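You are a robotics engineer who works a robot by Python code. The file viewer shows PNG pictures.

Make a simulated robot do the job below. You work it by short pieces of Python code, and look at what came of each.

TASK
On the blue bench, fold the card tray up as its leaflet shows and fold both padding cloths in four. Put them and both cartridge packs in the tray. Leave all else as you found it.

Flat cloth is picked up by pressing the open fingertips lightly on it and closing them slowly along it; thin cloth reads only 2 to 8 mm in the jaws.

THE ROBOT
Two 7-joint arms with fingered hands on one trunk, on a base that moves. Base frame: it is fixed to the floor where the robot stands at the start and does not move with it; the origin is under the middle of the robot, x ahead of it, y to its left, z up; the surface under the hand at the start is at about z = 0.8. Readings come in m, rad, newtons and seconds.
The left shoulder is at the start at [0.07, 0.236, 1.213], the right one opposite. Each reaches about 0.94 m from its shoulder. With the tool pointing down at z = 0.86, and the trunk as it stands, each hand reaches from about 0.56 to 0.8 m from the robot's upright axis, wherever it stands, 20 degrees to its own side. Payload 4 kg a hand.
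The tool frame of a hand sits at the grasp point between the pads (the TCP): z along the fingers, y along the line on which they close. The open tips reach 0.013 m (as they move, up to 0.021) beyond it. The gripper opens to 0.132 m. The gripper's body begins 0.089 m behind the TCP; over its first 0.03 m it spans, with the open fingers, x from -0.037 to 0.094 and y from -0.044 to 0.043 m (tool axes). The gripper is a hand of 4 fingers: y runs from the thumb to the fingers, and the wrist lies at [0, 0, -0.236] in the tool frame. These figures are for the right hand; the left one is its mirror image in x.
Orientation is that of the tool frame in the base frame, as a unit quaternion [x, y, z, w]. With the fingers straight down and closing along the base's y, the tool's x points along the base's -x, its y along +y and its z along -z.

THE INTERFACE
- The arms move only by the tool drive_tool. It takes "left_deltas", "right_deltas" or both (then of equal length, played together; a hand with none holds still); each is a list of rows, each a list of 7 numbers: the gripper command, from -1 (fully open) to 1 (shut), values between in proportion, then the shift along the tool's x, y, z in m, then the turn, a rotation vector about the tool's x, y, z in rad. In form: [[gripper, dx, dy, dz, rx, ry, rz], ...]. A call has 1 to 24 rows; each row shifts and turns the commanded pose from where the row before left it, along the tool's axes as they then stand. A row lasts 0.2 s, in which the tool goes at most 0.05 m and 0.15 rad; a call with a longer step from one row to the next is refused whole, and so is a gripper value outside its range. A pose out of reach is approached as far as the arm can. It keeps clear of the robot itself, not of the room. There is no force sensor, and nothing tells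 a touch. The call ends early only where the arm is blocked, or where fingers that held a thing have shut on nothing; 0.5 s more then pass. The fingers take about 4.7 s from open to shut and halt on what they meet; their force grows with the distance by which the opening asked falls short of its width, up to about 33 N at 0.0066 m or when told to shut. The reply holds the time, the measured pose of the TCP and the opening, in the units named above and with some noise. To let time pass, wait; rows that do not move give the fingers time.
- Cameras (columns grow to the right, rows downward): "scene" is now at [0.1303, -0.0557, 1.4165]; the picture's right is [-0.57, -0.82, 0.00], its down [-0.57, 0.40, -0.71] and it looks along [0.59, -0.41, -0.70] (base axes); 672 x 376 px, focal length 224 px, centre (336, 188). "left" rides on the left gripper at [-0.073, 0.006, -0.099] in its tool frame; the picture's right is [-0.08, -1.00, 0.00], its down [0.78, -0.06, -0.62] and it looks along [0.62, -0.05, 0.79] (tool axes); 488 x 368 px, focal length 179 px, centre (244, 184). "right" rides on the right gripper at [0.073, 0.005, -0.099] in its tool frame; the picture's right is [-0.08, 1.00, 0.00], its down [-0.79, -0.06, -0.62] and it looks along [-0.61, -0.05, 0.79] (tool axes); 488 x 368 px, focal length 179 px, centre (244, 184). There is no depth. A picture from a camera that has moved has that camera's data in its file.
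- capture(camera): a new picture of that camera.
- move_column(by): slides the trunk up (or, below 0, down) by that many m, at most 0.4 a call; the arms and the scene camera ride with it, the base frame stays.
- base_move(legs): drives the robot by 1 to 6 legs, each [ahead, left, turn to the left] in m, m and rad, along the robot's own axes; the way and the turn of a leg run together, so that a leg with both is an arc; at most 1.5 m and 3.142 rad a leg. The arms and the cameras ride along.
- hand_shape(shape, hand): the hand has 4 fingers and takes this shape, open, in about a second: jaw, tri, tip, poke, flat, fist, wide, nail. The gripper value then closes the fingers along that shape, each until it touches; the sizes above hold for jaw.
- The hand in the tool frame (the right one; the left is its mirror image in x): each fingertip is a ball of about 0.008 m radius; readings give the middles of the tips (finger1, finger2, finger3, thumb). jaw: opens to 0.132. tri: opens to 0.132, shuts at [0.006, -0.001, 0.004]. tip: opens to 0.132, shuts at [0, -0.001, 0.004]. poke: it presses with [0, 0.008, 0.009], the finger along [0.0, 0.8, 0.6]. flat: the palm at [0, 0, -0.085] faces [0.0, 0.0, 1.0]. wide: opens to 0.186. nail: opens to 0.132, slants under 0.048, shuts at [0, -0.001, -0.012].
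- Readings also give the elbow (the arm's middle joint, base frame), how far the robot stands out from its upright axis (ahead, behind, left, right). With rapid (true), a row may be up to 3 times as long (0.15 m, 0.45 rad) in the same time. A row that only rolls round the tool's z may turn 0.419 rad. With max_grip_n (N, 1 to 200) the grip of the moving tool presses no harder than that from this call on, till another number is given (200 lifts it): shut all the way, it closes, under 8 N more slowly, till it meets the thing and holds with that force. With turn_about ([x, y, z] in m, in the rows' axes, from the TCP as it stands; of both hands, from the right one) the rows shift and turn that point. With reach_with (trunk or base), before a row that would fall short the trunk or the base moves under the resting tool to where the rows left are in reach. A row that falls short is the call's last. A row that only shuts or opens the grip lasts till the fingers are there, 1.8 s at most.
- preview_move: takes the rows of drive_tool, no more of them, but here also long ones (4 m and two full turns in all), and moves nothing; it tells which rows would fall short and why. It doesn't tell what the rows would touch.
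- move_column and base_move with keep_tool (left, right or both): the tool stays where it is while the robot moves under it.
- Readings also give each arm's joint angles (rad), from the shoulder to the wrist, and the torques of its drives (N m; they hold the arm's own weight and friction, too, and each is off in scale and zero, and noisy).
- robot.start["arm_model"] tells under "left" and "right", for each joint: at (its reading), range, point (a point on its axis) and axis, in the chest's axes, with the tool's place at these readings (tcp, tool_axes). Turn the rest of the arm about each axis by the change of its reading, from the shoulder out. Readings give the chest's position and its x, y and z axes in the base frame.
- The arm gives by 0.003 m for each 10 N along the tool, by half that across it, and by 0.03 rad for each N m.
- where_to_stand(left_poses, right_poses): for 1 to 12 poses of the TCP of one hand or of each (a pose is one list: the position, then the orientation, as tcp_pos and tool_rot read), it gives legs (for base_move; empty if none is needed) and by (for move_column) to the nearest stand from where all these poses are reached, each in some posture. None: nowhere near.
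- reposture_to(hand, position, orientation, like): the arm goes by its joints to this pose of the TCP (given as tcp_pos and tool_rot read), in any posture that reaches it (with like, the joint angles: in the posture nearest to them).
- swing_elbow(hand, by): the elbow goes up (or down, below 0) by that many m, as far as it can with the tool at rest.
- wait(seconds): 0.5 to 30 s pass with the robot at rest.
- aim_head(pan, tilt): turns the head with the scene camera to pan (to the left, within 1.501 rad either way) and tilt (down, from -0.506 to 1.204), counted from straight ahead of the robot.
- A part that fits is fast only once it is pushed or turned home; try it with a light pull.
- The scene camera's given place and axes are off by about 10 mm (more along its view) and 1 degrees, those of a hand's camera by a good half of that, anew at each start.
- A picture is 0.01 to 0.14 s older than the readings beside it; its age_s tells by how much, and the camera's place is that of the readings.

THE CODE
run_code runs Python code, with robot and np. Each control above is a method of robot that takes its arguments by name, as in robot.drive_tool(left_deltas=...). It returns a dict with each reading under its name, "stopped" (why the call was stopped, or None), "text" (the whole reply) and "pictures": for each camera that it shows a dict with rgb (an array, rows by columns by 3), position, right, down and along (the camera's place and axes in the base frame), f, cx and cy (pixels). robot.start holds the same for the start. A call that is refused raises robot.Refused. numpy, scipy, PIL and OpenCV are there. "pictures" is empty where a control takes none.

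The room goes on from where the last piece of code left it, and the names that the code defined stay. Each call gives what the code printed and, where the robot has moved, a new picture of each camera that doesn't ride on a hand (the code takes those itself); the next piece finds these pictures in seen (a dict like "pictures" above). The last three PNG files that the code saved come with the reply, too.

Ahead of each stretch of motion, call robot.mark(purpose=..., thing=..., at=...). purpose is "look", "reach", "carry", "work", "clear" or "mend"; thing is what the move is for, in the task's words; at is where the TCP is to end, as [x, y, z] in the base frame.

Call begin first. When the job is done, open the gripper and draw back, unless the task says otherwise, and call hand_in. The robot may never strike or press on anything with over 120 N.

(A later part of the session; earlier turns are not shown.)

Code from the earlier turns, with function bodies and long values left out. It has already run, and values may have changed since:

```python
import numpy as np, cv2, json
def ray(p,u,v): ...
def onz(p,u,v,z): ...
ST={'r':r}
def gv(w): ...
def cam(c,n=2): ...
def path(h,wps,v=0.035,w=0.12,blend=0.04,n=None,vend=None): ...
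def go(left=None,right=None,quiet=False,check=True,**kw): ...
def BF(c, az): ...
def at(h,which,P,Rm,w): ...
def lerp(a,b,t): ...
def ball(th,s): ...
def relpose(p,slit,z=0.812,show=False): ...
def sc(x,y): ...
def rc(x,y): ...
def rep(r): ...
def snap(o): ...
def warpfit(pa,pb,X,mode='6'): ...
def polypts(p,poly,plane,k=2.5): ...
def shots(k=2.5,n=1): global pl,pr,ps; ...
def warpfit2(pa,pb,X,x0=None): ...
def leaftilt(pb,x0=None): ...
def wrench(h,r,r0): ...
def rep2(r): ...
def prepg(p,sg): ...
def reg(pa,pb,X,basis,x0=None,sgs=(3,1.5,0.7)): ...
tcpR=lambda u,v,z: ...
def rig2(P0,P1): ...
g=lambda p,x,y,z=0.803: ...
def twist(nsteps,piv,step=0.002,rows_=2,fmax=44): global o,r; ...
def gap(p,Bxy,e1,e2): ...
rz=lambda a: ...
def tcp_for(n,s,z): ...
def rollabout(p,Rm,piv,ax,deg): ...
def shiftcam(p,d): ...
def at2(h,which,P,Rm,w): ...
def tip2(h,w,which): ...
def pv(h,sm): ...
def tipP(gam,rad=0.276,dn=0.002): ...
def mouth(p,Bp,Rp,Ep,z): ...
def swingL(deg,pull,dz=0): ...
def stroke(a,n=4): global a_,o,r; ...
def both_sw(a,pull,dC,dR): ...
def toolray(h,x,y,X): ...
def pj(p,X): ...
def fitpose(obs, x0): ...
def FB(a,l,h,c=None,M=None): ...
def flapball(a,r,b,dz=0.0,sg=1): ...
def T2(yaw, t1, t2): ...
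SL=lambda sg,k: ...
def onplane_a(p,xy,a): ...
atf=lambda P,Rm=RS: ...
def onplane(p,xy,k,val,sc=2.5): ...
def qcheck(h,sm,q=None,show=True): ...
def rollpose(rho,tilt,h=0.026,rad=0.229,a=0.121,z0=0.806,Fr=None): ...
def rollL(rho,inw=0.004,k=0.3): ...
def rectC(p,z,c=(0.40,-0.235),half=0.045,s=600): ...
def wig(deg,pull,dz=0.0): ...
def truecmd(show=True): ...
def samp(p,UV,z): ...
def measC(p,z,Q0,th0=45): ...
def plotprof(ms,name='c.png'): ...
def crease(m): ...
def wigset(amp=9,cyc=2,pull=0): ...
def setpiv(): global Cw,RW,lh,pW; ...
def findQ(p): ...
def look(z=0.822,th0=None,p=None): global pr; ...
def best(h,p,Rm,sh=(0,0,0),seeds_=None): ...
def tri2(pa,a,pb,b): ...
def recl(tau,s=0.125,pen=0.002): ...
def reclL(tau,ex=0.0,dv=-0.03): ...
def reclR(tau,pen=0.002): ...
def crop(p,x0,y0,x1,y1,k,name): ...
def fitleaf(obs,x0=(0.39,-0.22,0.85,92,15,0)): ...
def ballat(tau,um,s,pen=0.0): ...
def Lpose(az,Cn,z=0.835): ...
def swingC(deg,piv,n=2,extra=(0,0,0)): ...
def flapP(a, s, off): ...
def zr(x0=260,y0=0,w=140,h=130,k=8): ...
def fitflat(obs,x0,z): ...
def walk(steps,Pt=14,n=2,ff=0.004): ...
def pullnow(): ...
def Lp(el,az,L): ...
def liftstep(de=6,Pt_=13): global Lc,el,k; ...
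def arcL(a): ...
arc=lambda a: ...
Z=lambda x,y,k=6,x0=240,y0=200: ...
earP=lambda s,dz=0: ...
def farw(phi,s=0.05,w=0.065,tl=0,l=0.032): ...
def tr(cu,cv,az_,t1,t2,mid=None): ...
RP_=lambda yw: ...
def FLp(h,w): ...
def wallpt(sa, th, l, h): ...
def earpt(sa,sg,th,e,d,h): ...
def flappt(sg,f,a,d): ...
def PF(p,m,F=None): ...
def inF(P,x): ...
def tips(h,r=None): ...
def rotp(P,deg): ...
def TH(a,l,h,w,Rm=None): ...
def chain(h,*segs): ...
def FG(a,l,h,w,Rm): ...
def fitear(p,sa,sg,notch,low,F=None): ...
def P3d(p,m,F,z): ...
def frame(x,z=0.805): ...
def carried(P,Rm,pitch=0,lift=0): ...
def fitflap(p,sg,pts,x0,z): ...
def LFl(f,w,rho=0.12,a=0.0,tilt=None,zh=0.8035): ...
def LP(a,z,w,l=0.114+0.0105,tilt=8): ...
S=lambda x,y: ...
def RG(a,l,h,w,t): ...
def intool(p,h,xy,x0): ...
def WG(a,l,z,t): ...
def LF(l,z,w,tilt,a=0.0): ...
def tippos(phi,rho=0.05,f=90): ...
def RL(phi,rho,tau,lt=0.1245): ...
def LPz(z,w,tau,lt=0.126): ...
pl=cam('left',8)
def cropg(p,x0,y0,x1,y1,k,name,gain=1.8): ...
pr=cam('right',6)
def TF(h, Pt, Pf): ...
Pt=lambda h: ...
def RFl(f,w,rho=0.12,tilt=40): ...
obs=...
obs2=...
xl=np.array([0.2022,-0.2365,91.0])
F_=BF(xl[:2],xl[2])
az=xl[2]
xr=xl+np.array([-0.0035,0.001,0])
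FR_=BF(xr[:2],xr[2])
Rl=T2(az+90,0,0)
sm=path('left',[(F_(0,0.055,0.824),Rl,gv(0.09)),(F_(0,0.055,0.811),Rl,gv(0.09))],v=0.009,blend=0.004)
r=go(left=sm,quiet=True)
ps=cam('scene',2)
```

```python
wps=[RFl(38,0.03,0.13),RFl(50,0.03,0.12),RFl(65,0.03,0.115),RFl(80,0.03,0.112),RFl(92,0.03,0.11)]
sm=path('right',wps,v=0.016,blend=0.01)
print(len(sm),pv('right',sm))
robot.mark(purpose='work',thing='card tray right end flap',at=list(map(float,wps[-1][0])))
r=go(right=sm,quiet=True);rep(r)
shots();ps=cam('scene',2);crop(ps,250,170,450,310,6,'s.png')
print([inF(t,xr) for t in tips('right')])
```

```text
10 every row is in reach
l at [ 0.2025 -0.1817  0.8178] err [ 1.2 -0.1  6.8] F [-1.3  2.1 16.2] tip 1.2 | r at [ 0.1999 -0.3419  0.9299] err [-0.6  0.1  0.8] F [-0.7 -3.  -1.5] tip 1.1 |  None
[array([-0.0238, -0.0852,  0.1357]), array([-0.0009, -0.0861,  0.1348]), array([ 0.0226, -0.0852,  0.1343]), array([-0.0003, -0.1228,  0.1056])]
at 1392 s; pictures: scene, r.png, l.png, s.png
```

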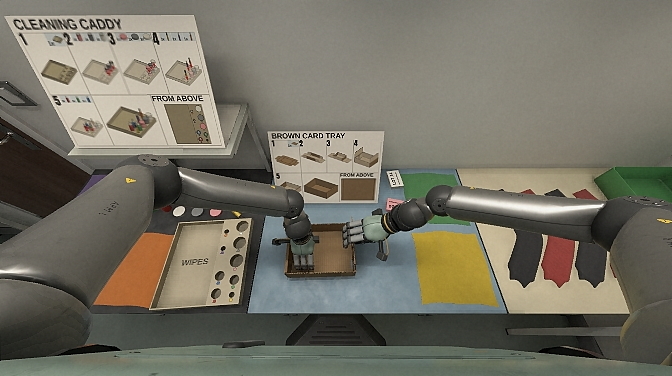

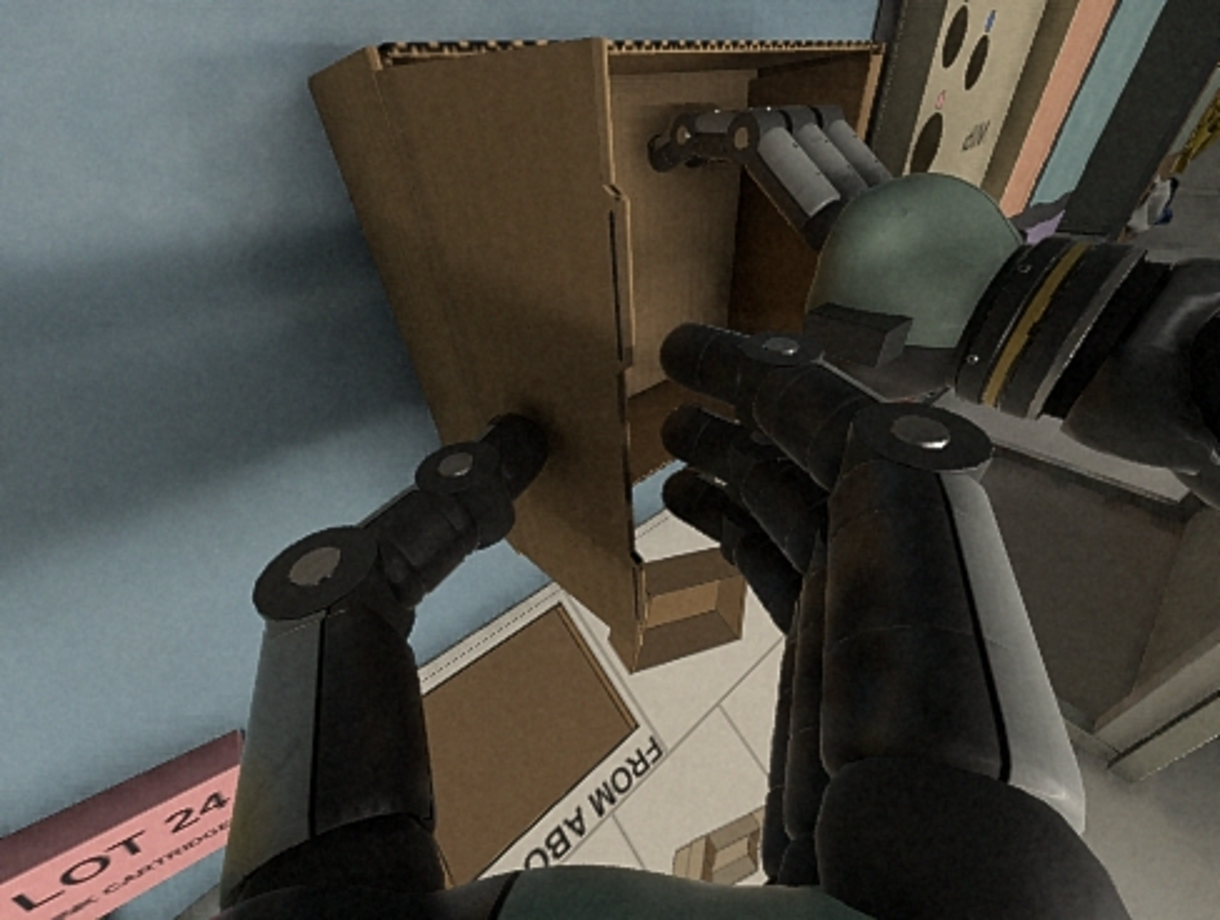

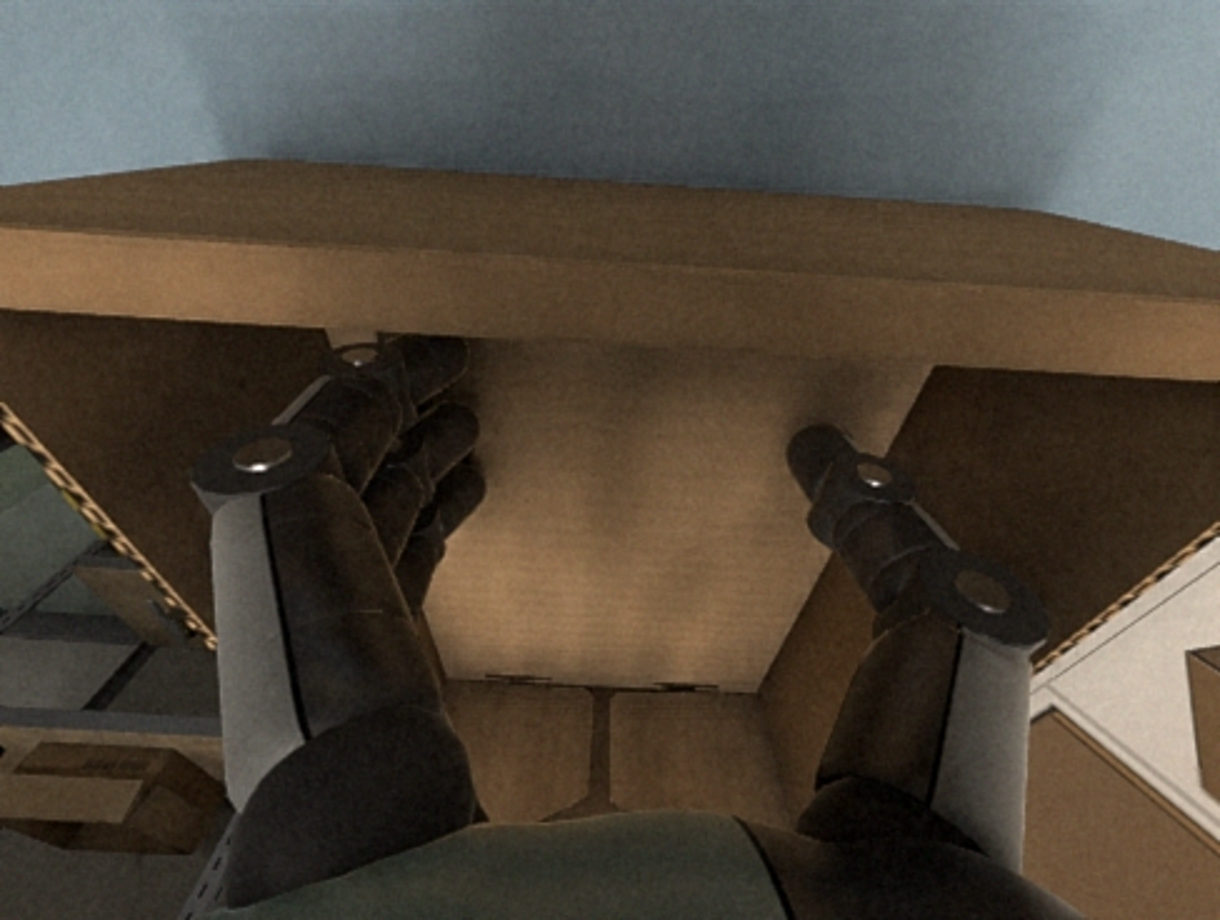

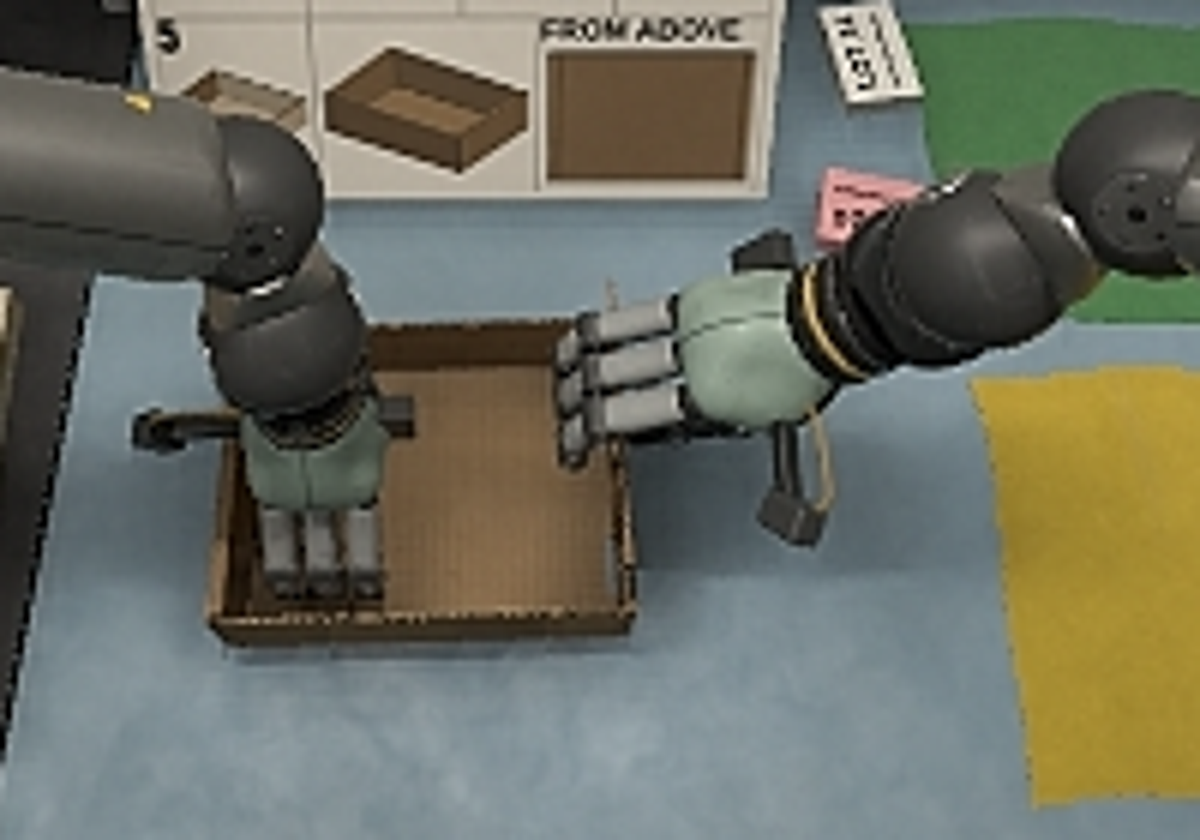

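```python
wps=[RFl(75,0.03,0.118),RFl(55,0.03,0.13),RFl(42,0.035,0.15),RFl(36,0.04,0.175,42)]
sm=path('right',wps,v=0.024,blend=0.015)
print(len(sm),pv('right',sm))
robot.mark(purpose='reach',thing='back of the right end flap',at=list(map(float,wps[-1][0])))
r=go(right=sm,quiet=True);rep(r)
shots();ps=cam('scene',2);crop(ps,250,170,450,310,6,'s.png')
print([inF(t,xr) for t in tips('right')])
```

```text
8 every row is in reach
l at [ 0.2025 -0.1817  0.8178] err [ 1.2 -0.1  6.8] F [-1.5  2.5 16.8] tip 1.2 | r at [ 0.2023 -0.4803  0.9168] err [-0.6 -0.4 -0.3] F [ 0.7  1.7 -1.6] tip 5.3 |  None
[array([-0.0243, -0.2215,  0.125 ]), array([-0.0007, -0.2214,  0.1248]), array([ 0.0219, -0.2209,  0.1265]), array([-0.0007, -0.2637,  0.0888])]
at 1394 s; pictures: scene, r.png, l.png, s.png
```

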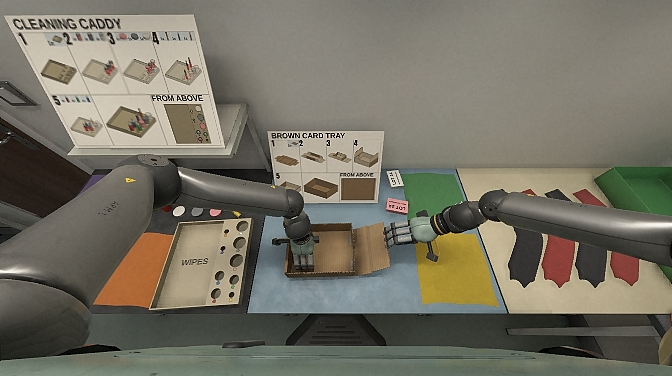

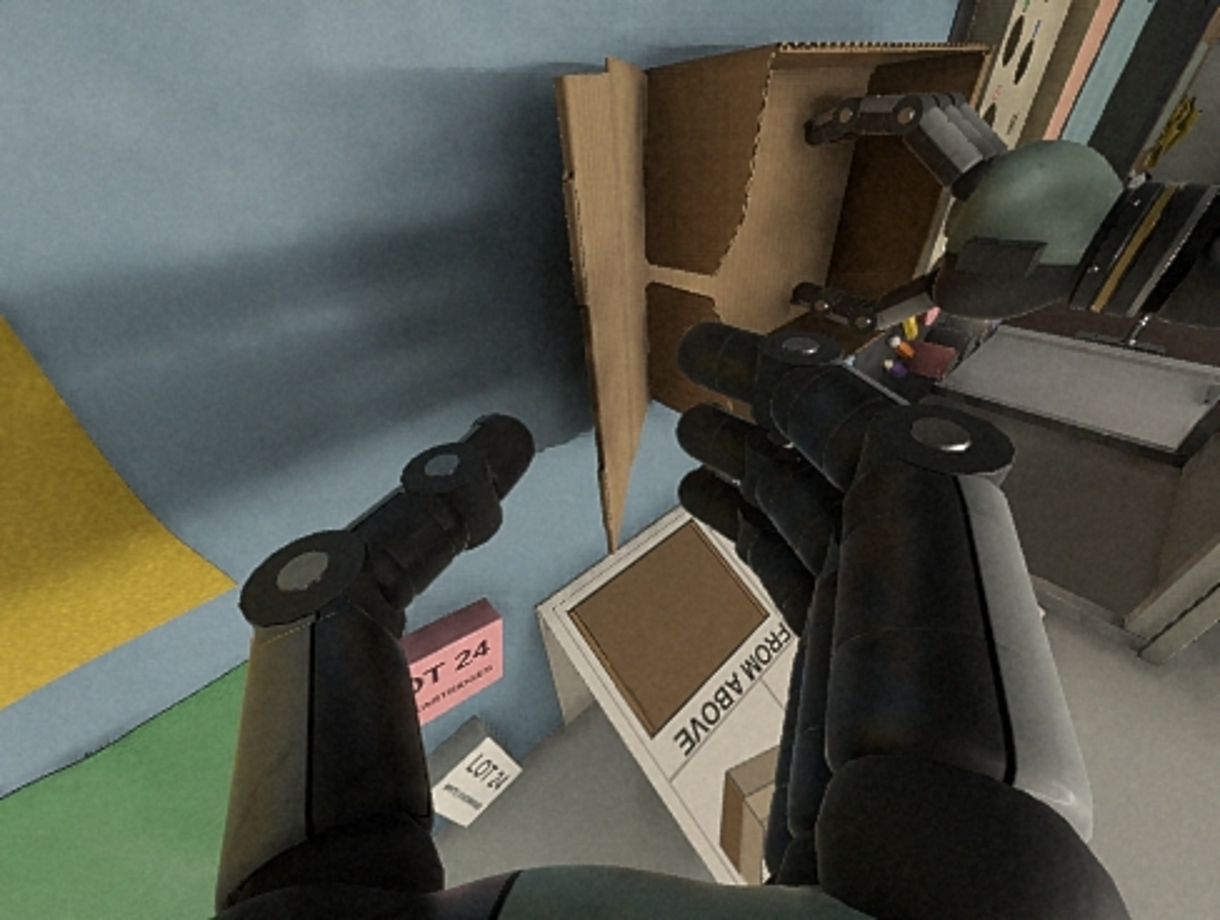

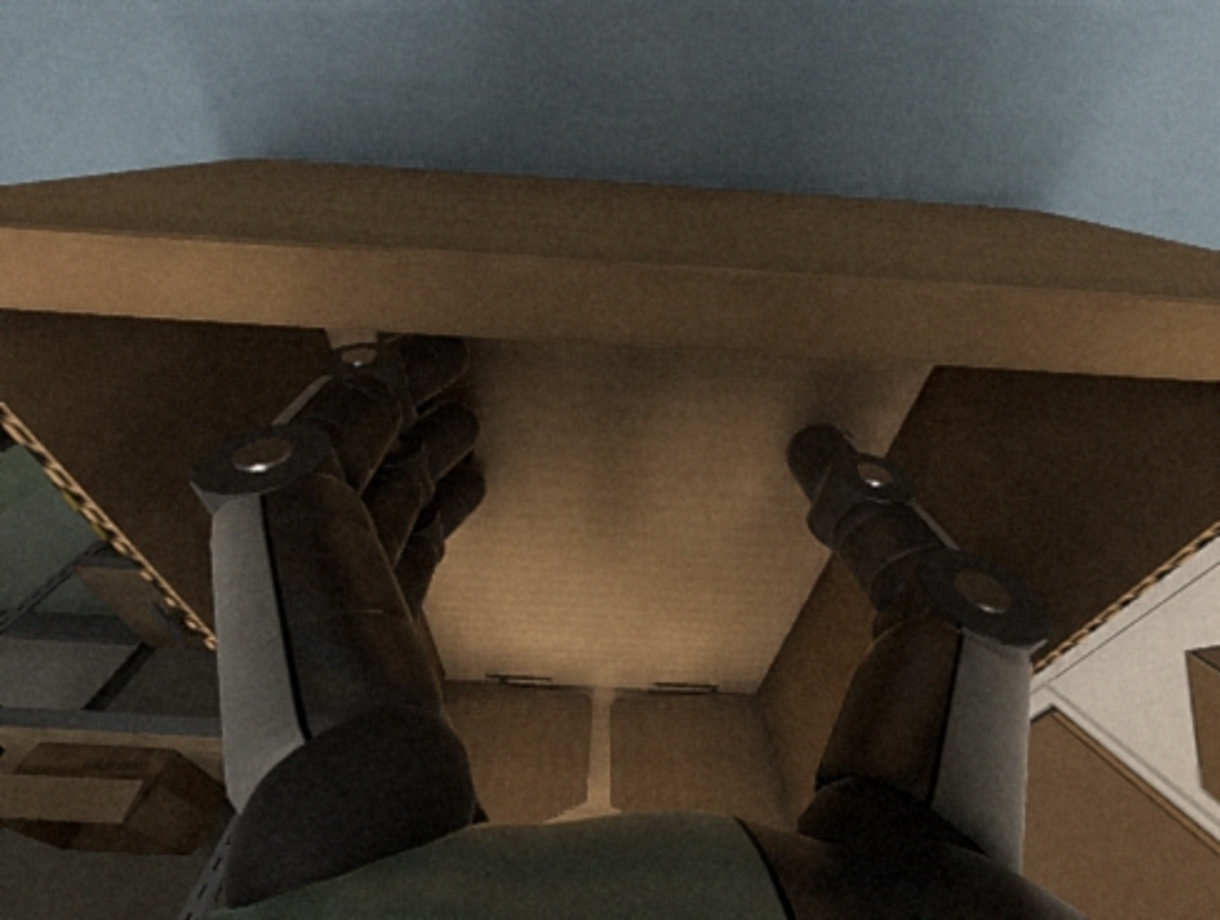

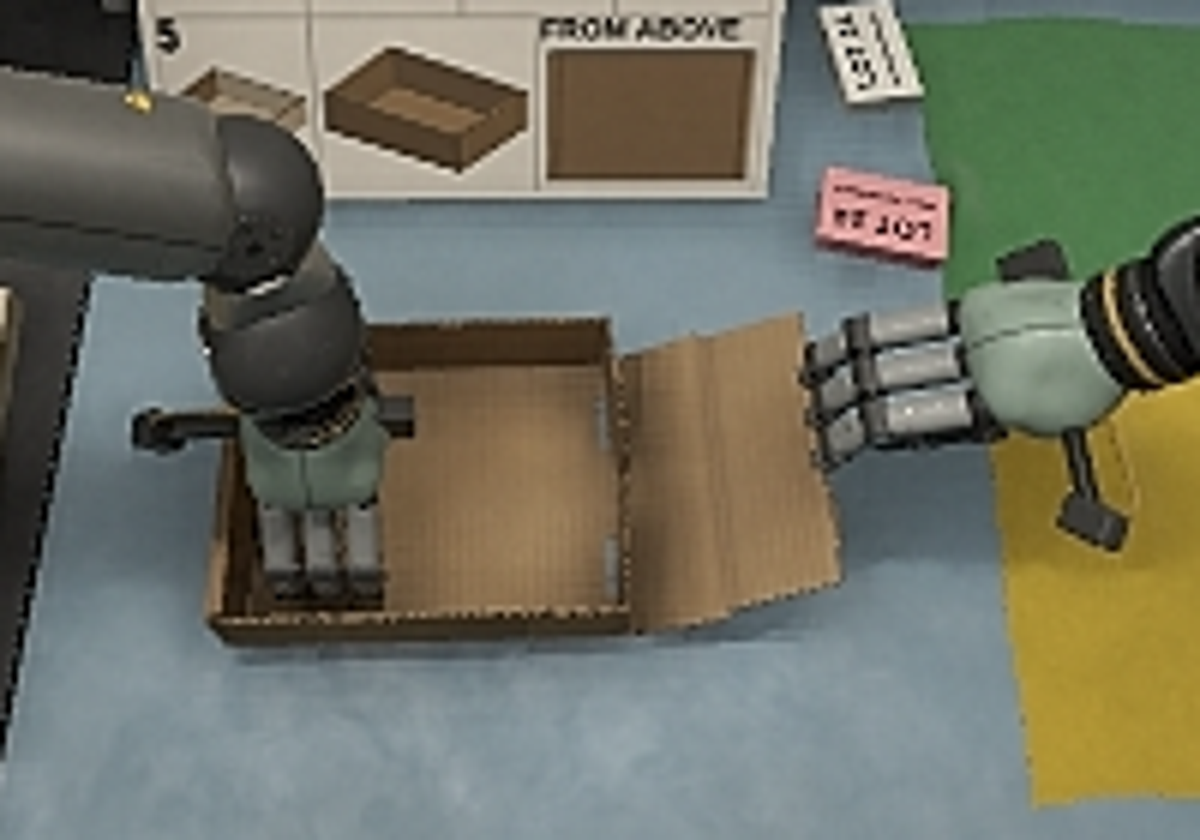

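```python
def onA(p,x,y,a,X=None):
    X=xr if X is None else X
    o,dv=ray(p,x/2.5,y/2.5);oo,A=frame(X,0.80);ol=A.T@(o-oo);dl=A.T@dv;return np.round(ol+dl*(a-ol[0])/dl[0],4)
for xy,a in (((560,77),-0.080),((612,553),0.080),((646,70),-0.0845),((650,402),0.0845),((609,58),-0.0845),((777,44),-0.083),((988,46),-0.083)):
    print(xy,onA(pr,*xy,a))
print(onz(pr,646/2.5,70/2.5,0.802).round(3),inF(onz(pr,646/2.5,70/2.5,0.802),xr),inF(onz(pr,650/2.5,402/2.5,0.802),xr))
def RF(l,z,w,tilt,a=0.0): return at('right','f2',FR_(a,-l,0.80+z),T2(xr[2],tilt,0),w)
def RR(phi,rho,tau,lt=0.1245):
    lf,zf=tippos(phi,rho);dd=(lt-lf)/np.cos(np.radians(tau));return RF(lf,zf,dd-0.0175,tau)
for ph in (0,30,60,88,105,120,135,150,165):print(ph,tippos(ph).round(4))
```

```text
(560, 77) [-0.08   -0.2115  0.072 ]
(612, 553) [ 0.08   -0.2288  0.0897]
(646, 70) [-0.0845 -0.0717 -0.0359]
(650, 402) [ 0.0845 -0.1245  0.0101]
(609, 58) [-0.0845 -0.1751  0.0505]
(777, 44) [-0.083  -0.1317  0.0833]
(988, 46) [-0.083   0.9855 -0.1881]
[ 0.29  -0.154  0.802] [-0.0829 -0.1098 -0.004 ] [ 0.0915 -0.1166 -0.004 ]
0 [0.1235 0.13  ]
30 [0.0944 0.1276]
60 [0.07   0.1116]
88 [0.0569 0.0879]
105 [0.0548 0.0716]
120 [0.0568 0.0573]
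135 [0.0623 0.0441]
150 [0.0709 0.0328]
165 [0.0819 0.0242]
at 1394 s; pictures: none, as the robot has not moved
```

```python
def arc(f,rho,w,tilt): t=np.radians(f);return RF(0.115+rho*np.cos(t),rho*np.sin(t),w,tilt)
s1=[arc(40,0.172,0.04,44),arc(29,0.166,0.04,47),arc(27,0.142,0.04,48)]
s2=[arc(34,0.136,0.04,48),arc(48,0.134,0.04,44),RF(0.168,0.118,0.045,37),RF(0.135,0.128,0.05,32),RF(*tippos(0),0.05,31)]
sm=chain('right',(s1,dict(v=0.02,blend=0.012)),(s2,dict(v=0.016,blend=0.01)))
print(len(sm),pv('right',sm))
robot.mark(purpose='work',thing='card tray right end flap',at=list(map(float,s2[-1][0])))
r=go(right=sm,quiet=True);rep(r)
shots();ps=cam('scene',2);crop(ps,250,170,450,310,6,'s.png')
print([inF(t,xr) for t in tips('right')])
```

```text
18 every row is in reach
l at [ 0.2026 -0.1818  0.8179] err [ 1.4 -0.3  6.9] F [-2.   2.3 18.1] tip 1.3 | r at [ 0.2007 -0.3896  0.918 ] err [-0.7  0.2  0.7] F [ 0.  -1.3 -1.3] tip 11.5 |  None
[array([-0.0245, -0.1236,  0.1256]), array([-0.001 , -0.1221,  0.1248]), array([ 0.0221, -0.1231,  0.1263]), array([-0.0017, -0.1811,  0.0901])]
at 1398 s; pictures: scene, r.png, l.png, s.png
```

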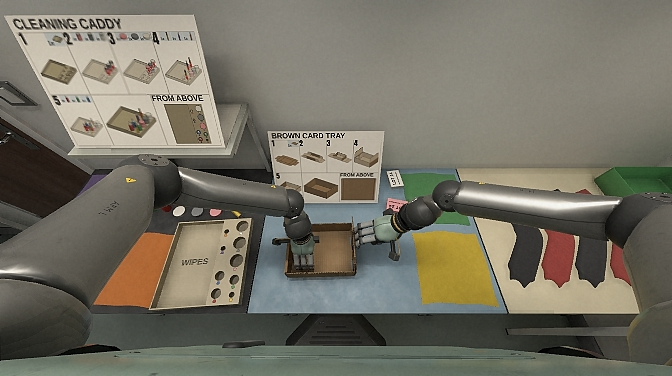

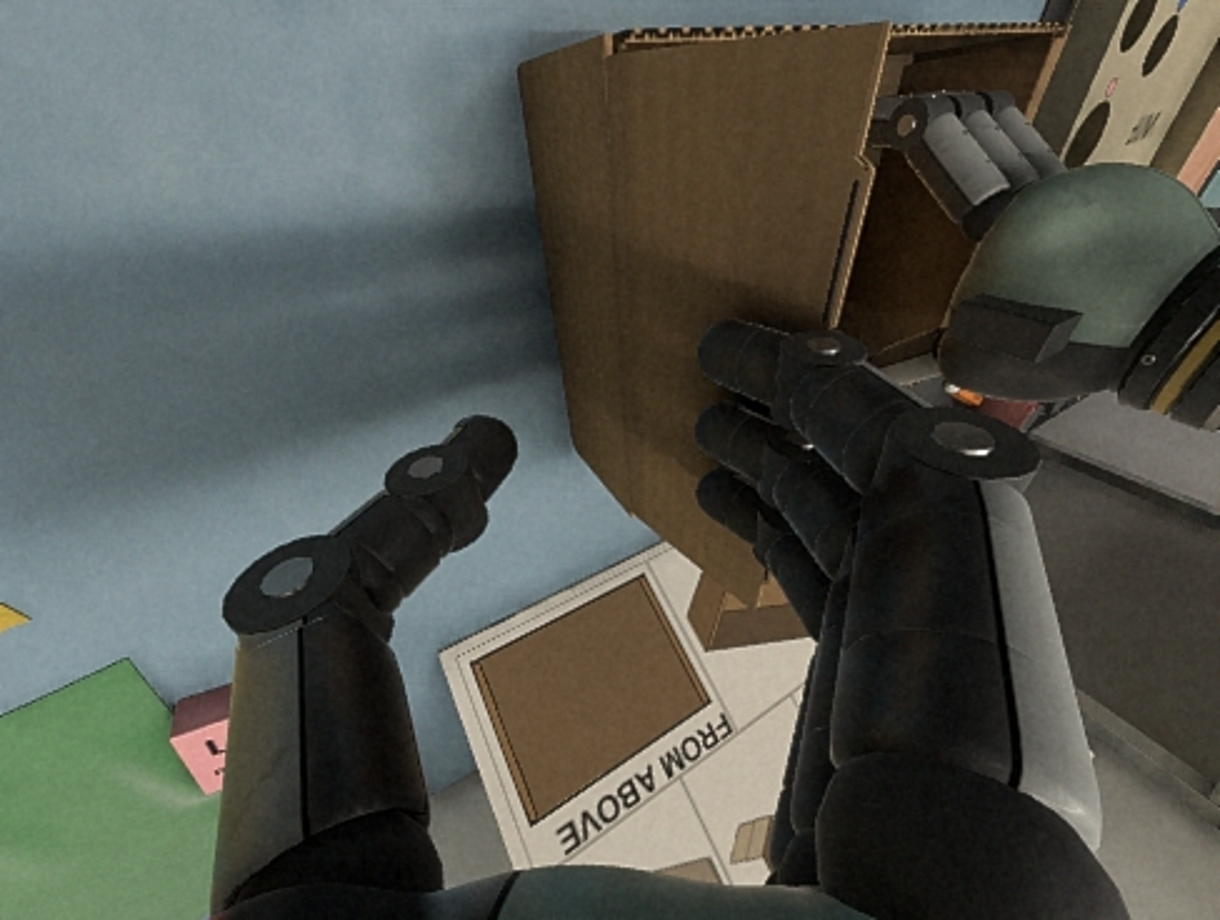

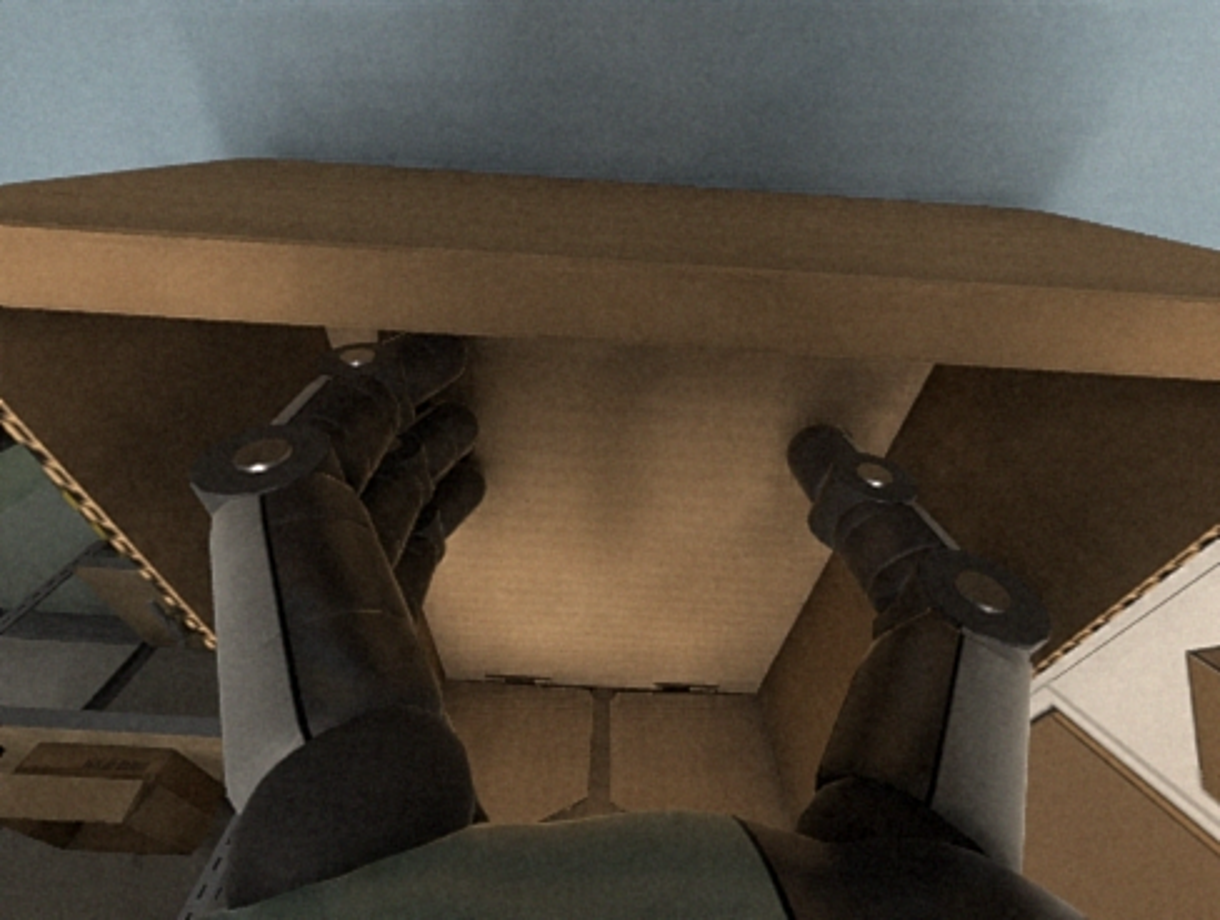

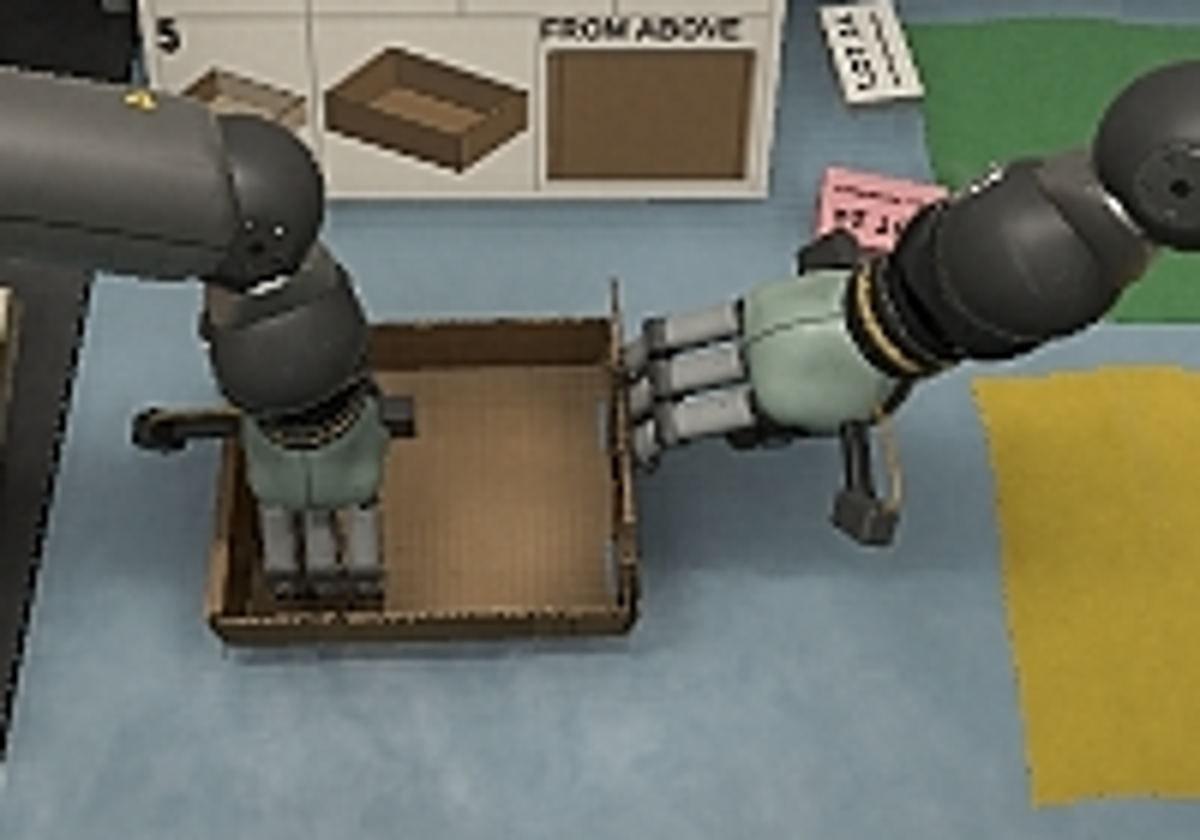

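```python
wps=[RF(*tippos(30),0.054,28),RF(*tippos(60),0.058,25),RF(*tippos(88),0.062,21)]
sm=path('right',wps,v=0.011,blend=0.01)
print(len(sm),pv('right',sm))
r=go(right=sm,quiet=True,max_grip_n=12);rep(r)
shots();ps=cam('scene',2);crop(ps,250,170,450,310,6,'s.png')
print([inF(t,xr) for t in tips('right')])
```

```text
10 every row is in reach
l at [ 0.2026 -0.1818  0.8177] err [ 1.4 -0.3  6.7] F [-1.9  1.9 18.6] tip 1.3 | r at [ 0.1995 -0.3302  0.8797] err [-0.8  0.4  1.1] F [-1.1 -2.4 -0.3] tip 17.2 |  None
[array([-0.0238, -0.0559,  0.0835]), array([-0.0003, -0.056 ,  0.0832]), array([ 0.0218, -0.0555,  0.0838]), array([-0.0006, -0.1307,  0.0565])]
at 1400 s; pictures: scene, r.png, l.png, s.png
```

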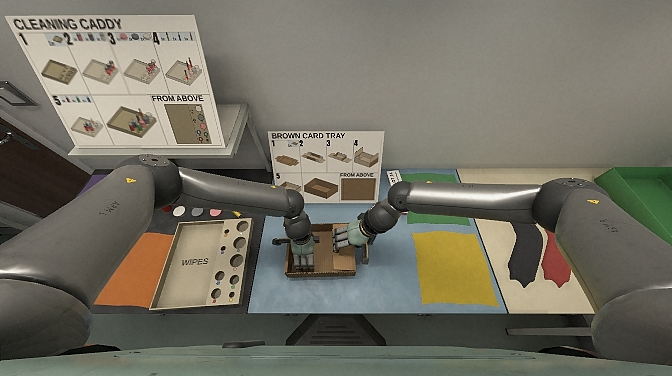

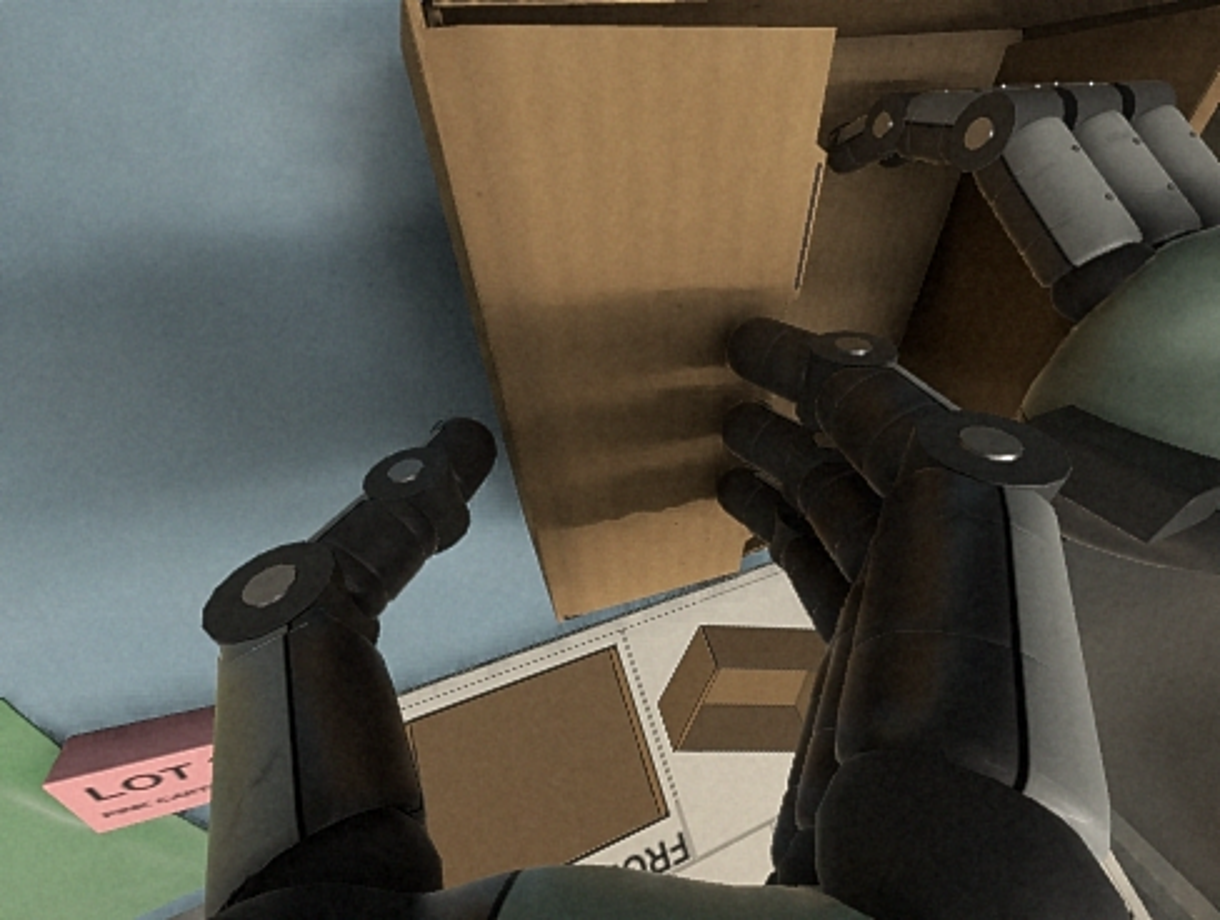

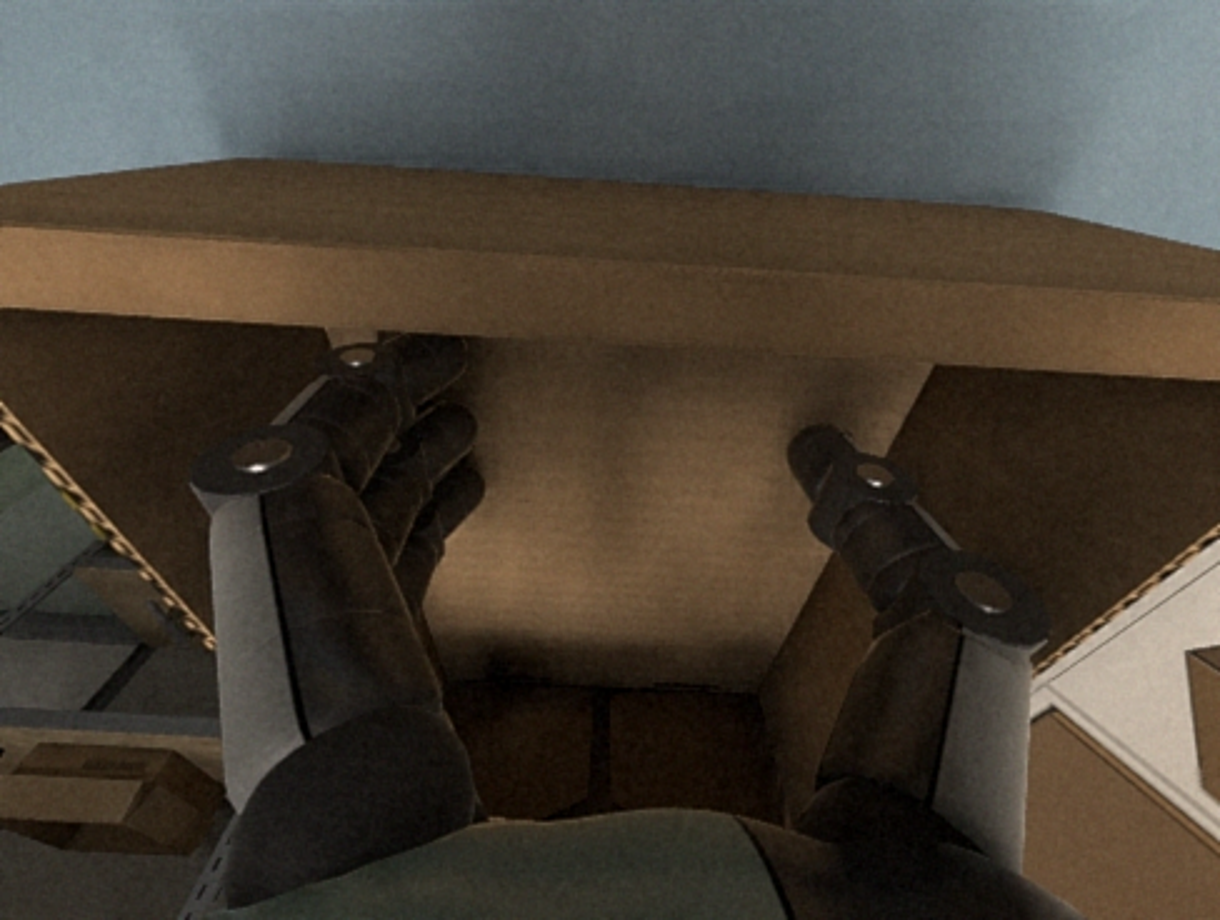

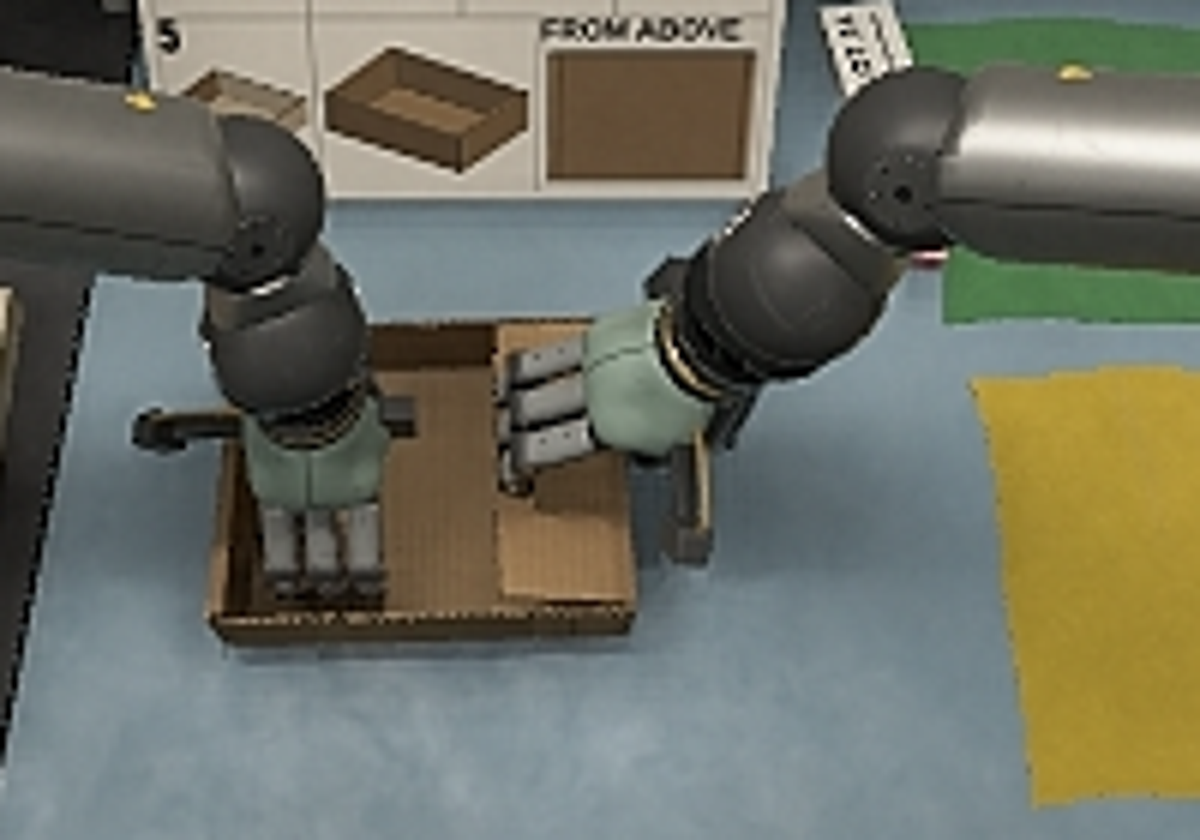

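```python
wps=[RR(105,0.05,17),RR(120,0.05,13),RR(135,0.05,9)]
sm=path('right',wps,v=0.008,blend=0.006)
print(len(sm),pv('right',sm))
r=go(right=sm,quiet=True,max_grip_n=14);rep(r)
shots();ps=cam('scene',2);crop(ps,250,170,450,310,6,'s.png')
print([inF(t,xr) for t in tips('right')],r['right_opening'] if 'right_opening' in r else [k for k in r if 'open' in k])
```

```text
7 every row is in reach
l at [ 0.2026 -0.1817  0.8179] err [ 1.3 -0.2  6.9] F [-1.5  1.4 17.1] tip 1.8 | r at [ 0.2003 -0.3296  0.8463] err [ 0.  -0.6  2.1] F [-0.3 -3.5 -0.7] tip 6.7 |  None
[array([-0.023 , -0.0635,  0.0415]), array([-0.0002, -0.0648,  0.041 ]), array([ 0.0232, -0.0644,  0.0408]), array([ 0.0001, -0.125 ,  0.0338])] []
at 1402 s; pictures: scene, r.png, l.png, s.png
```

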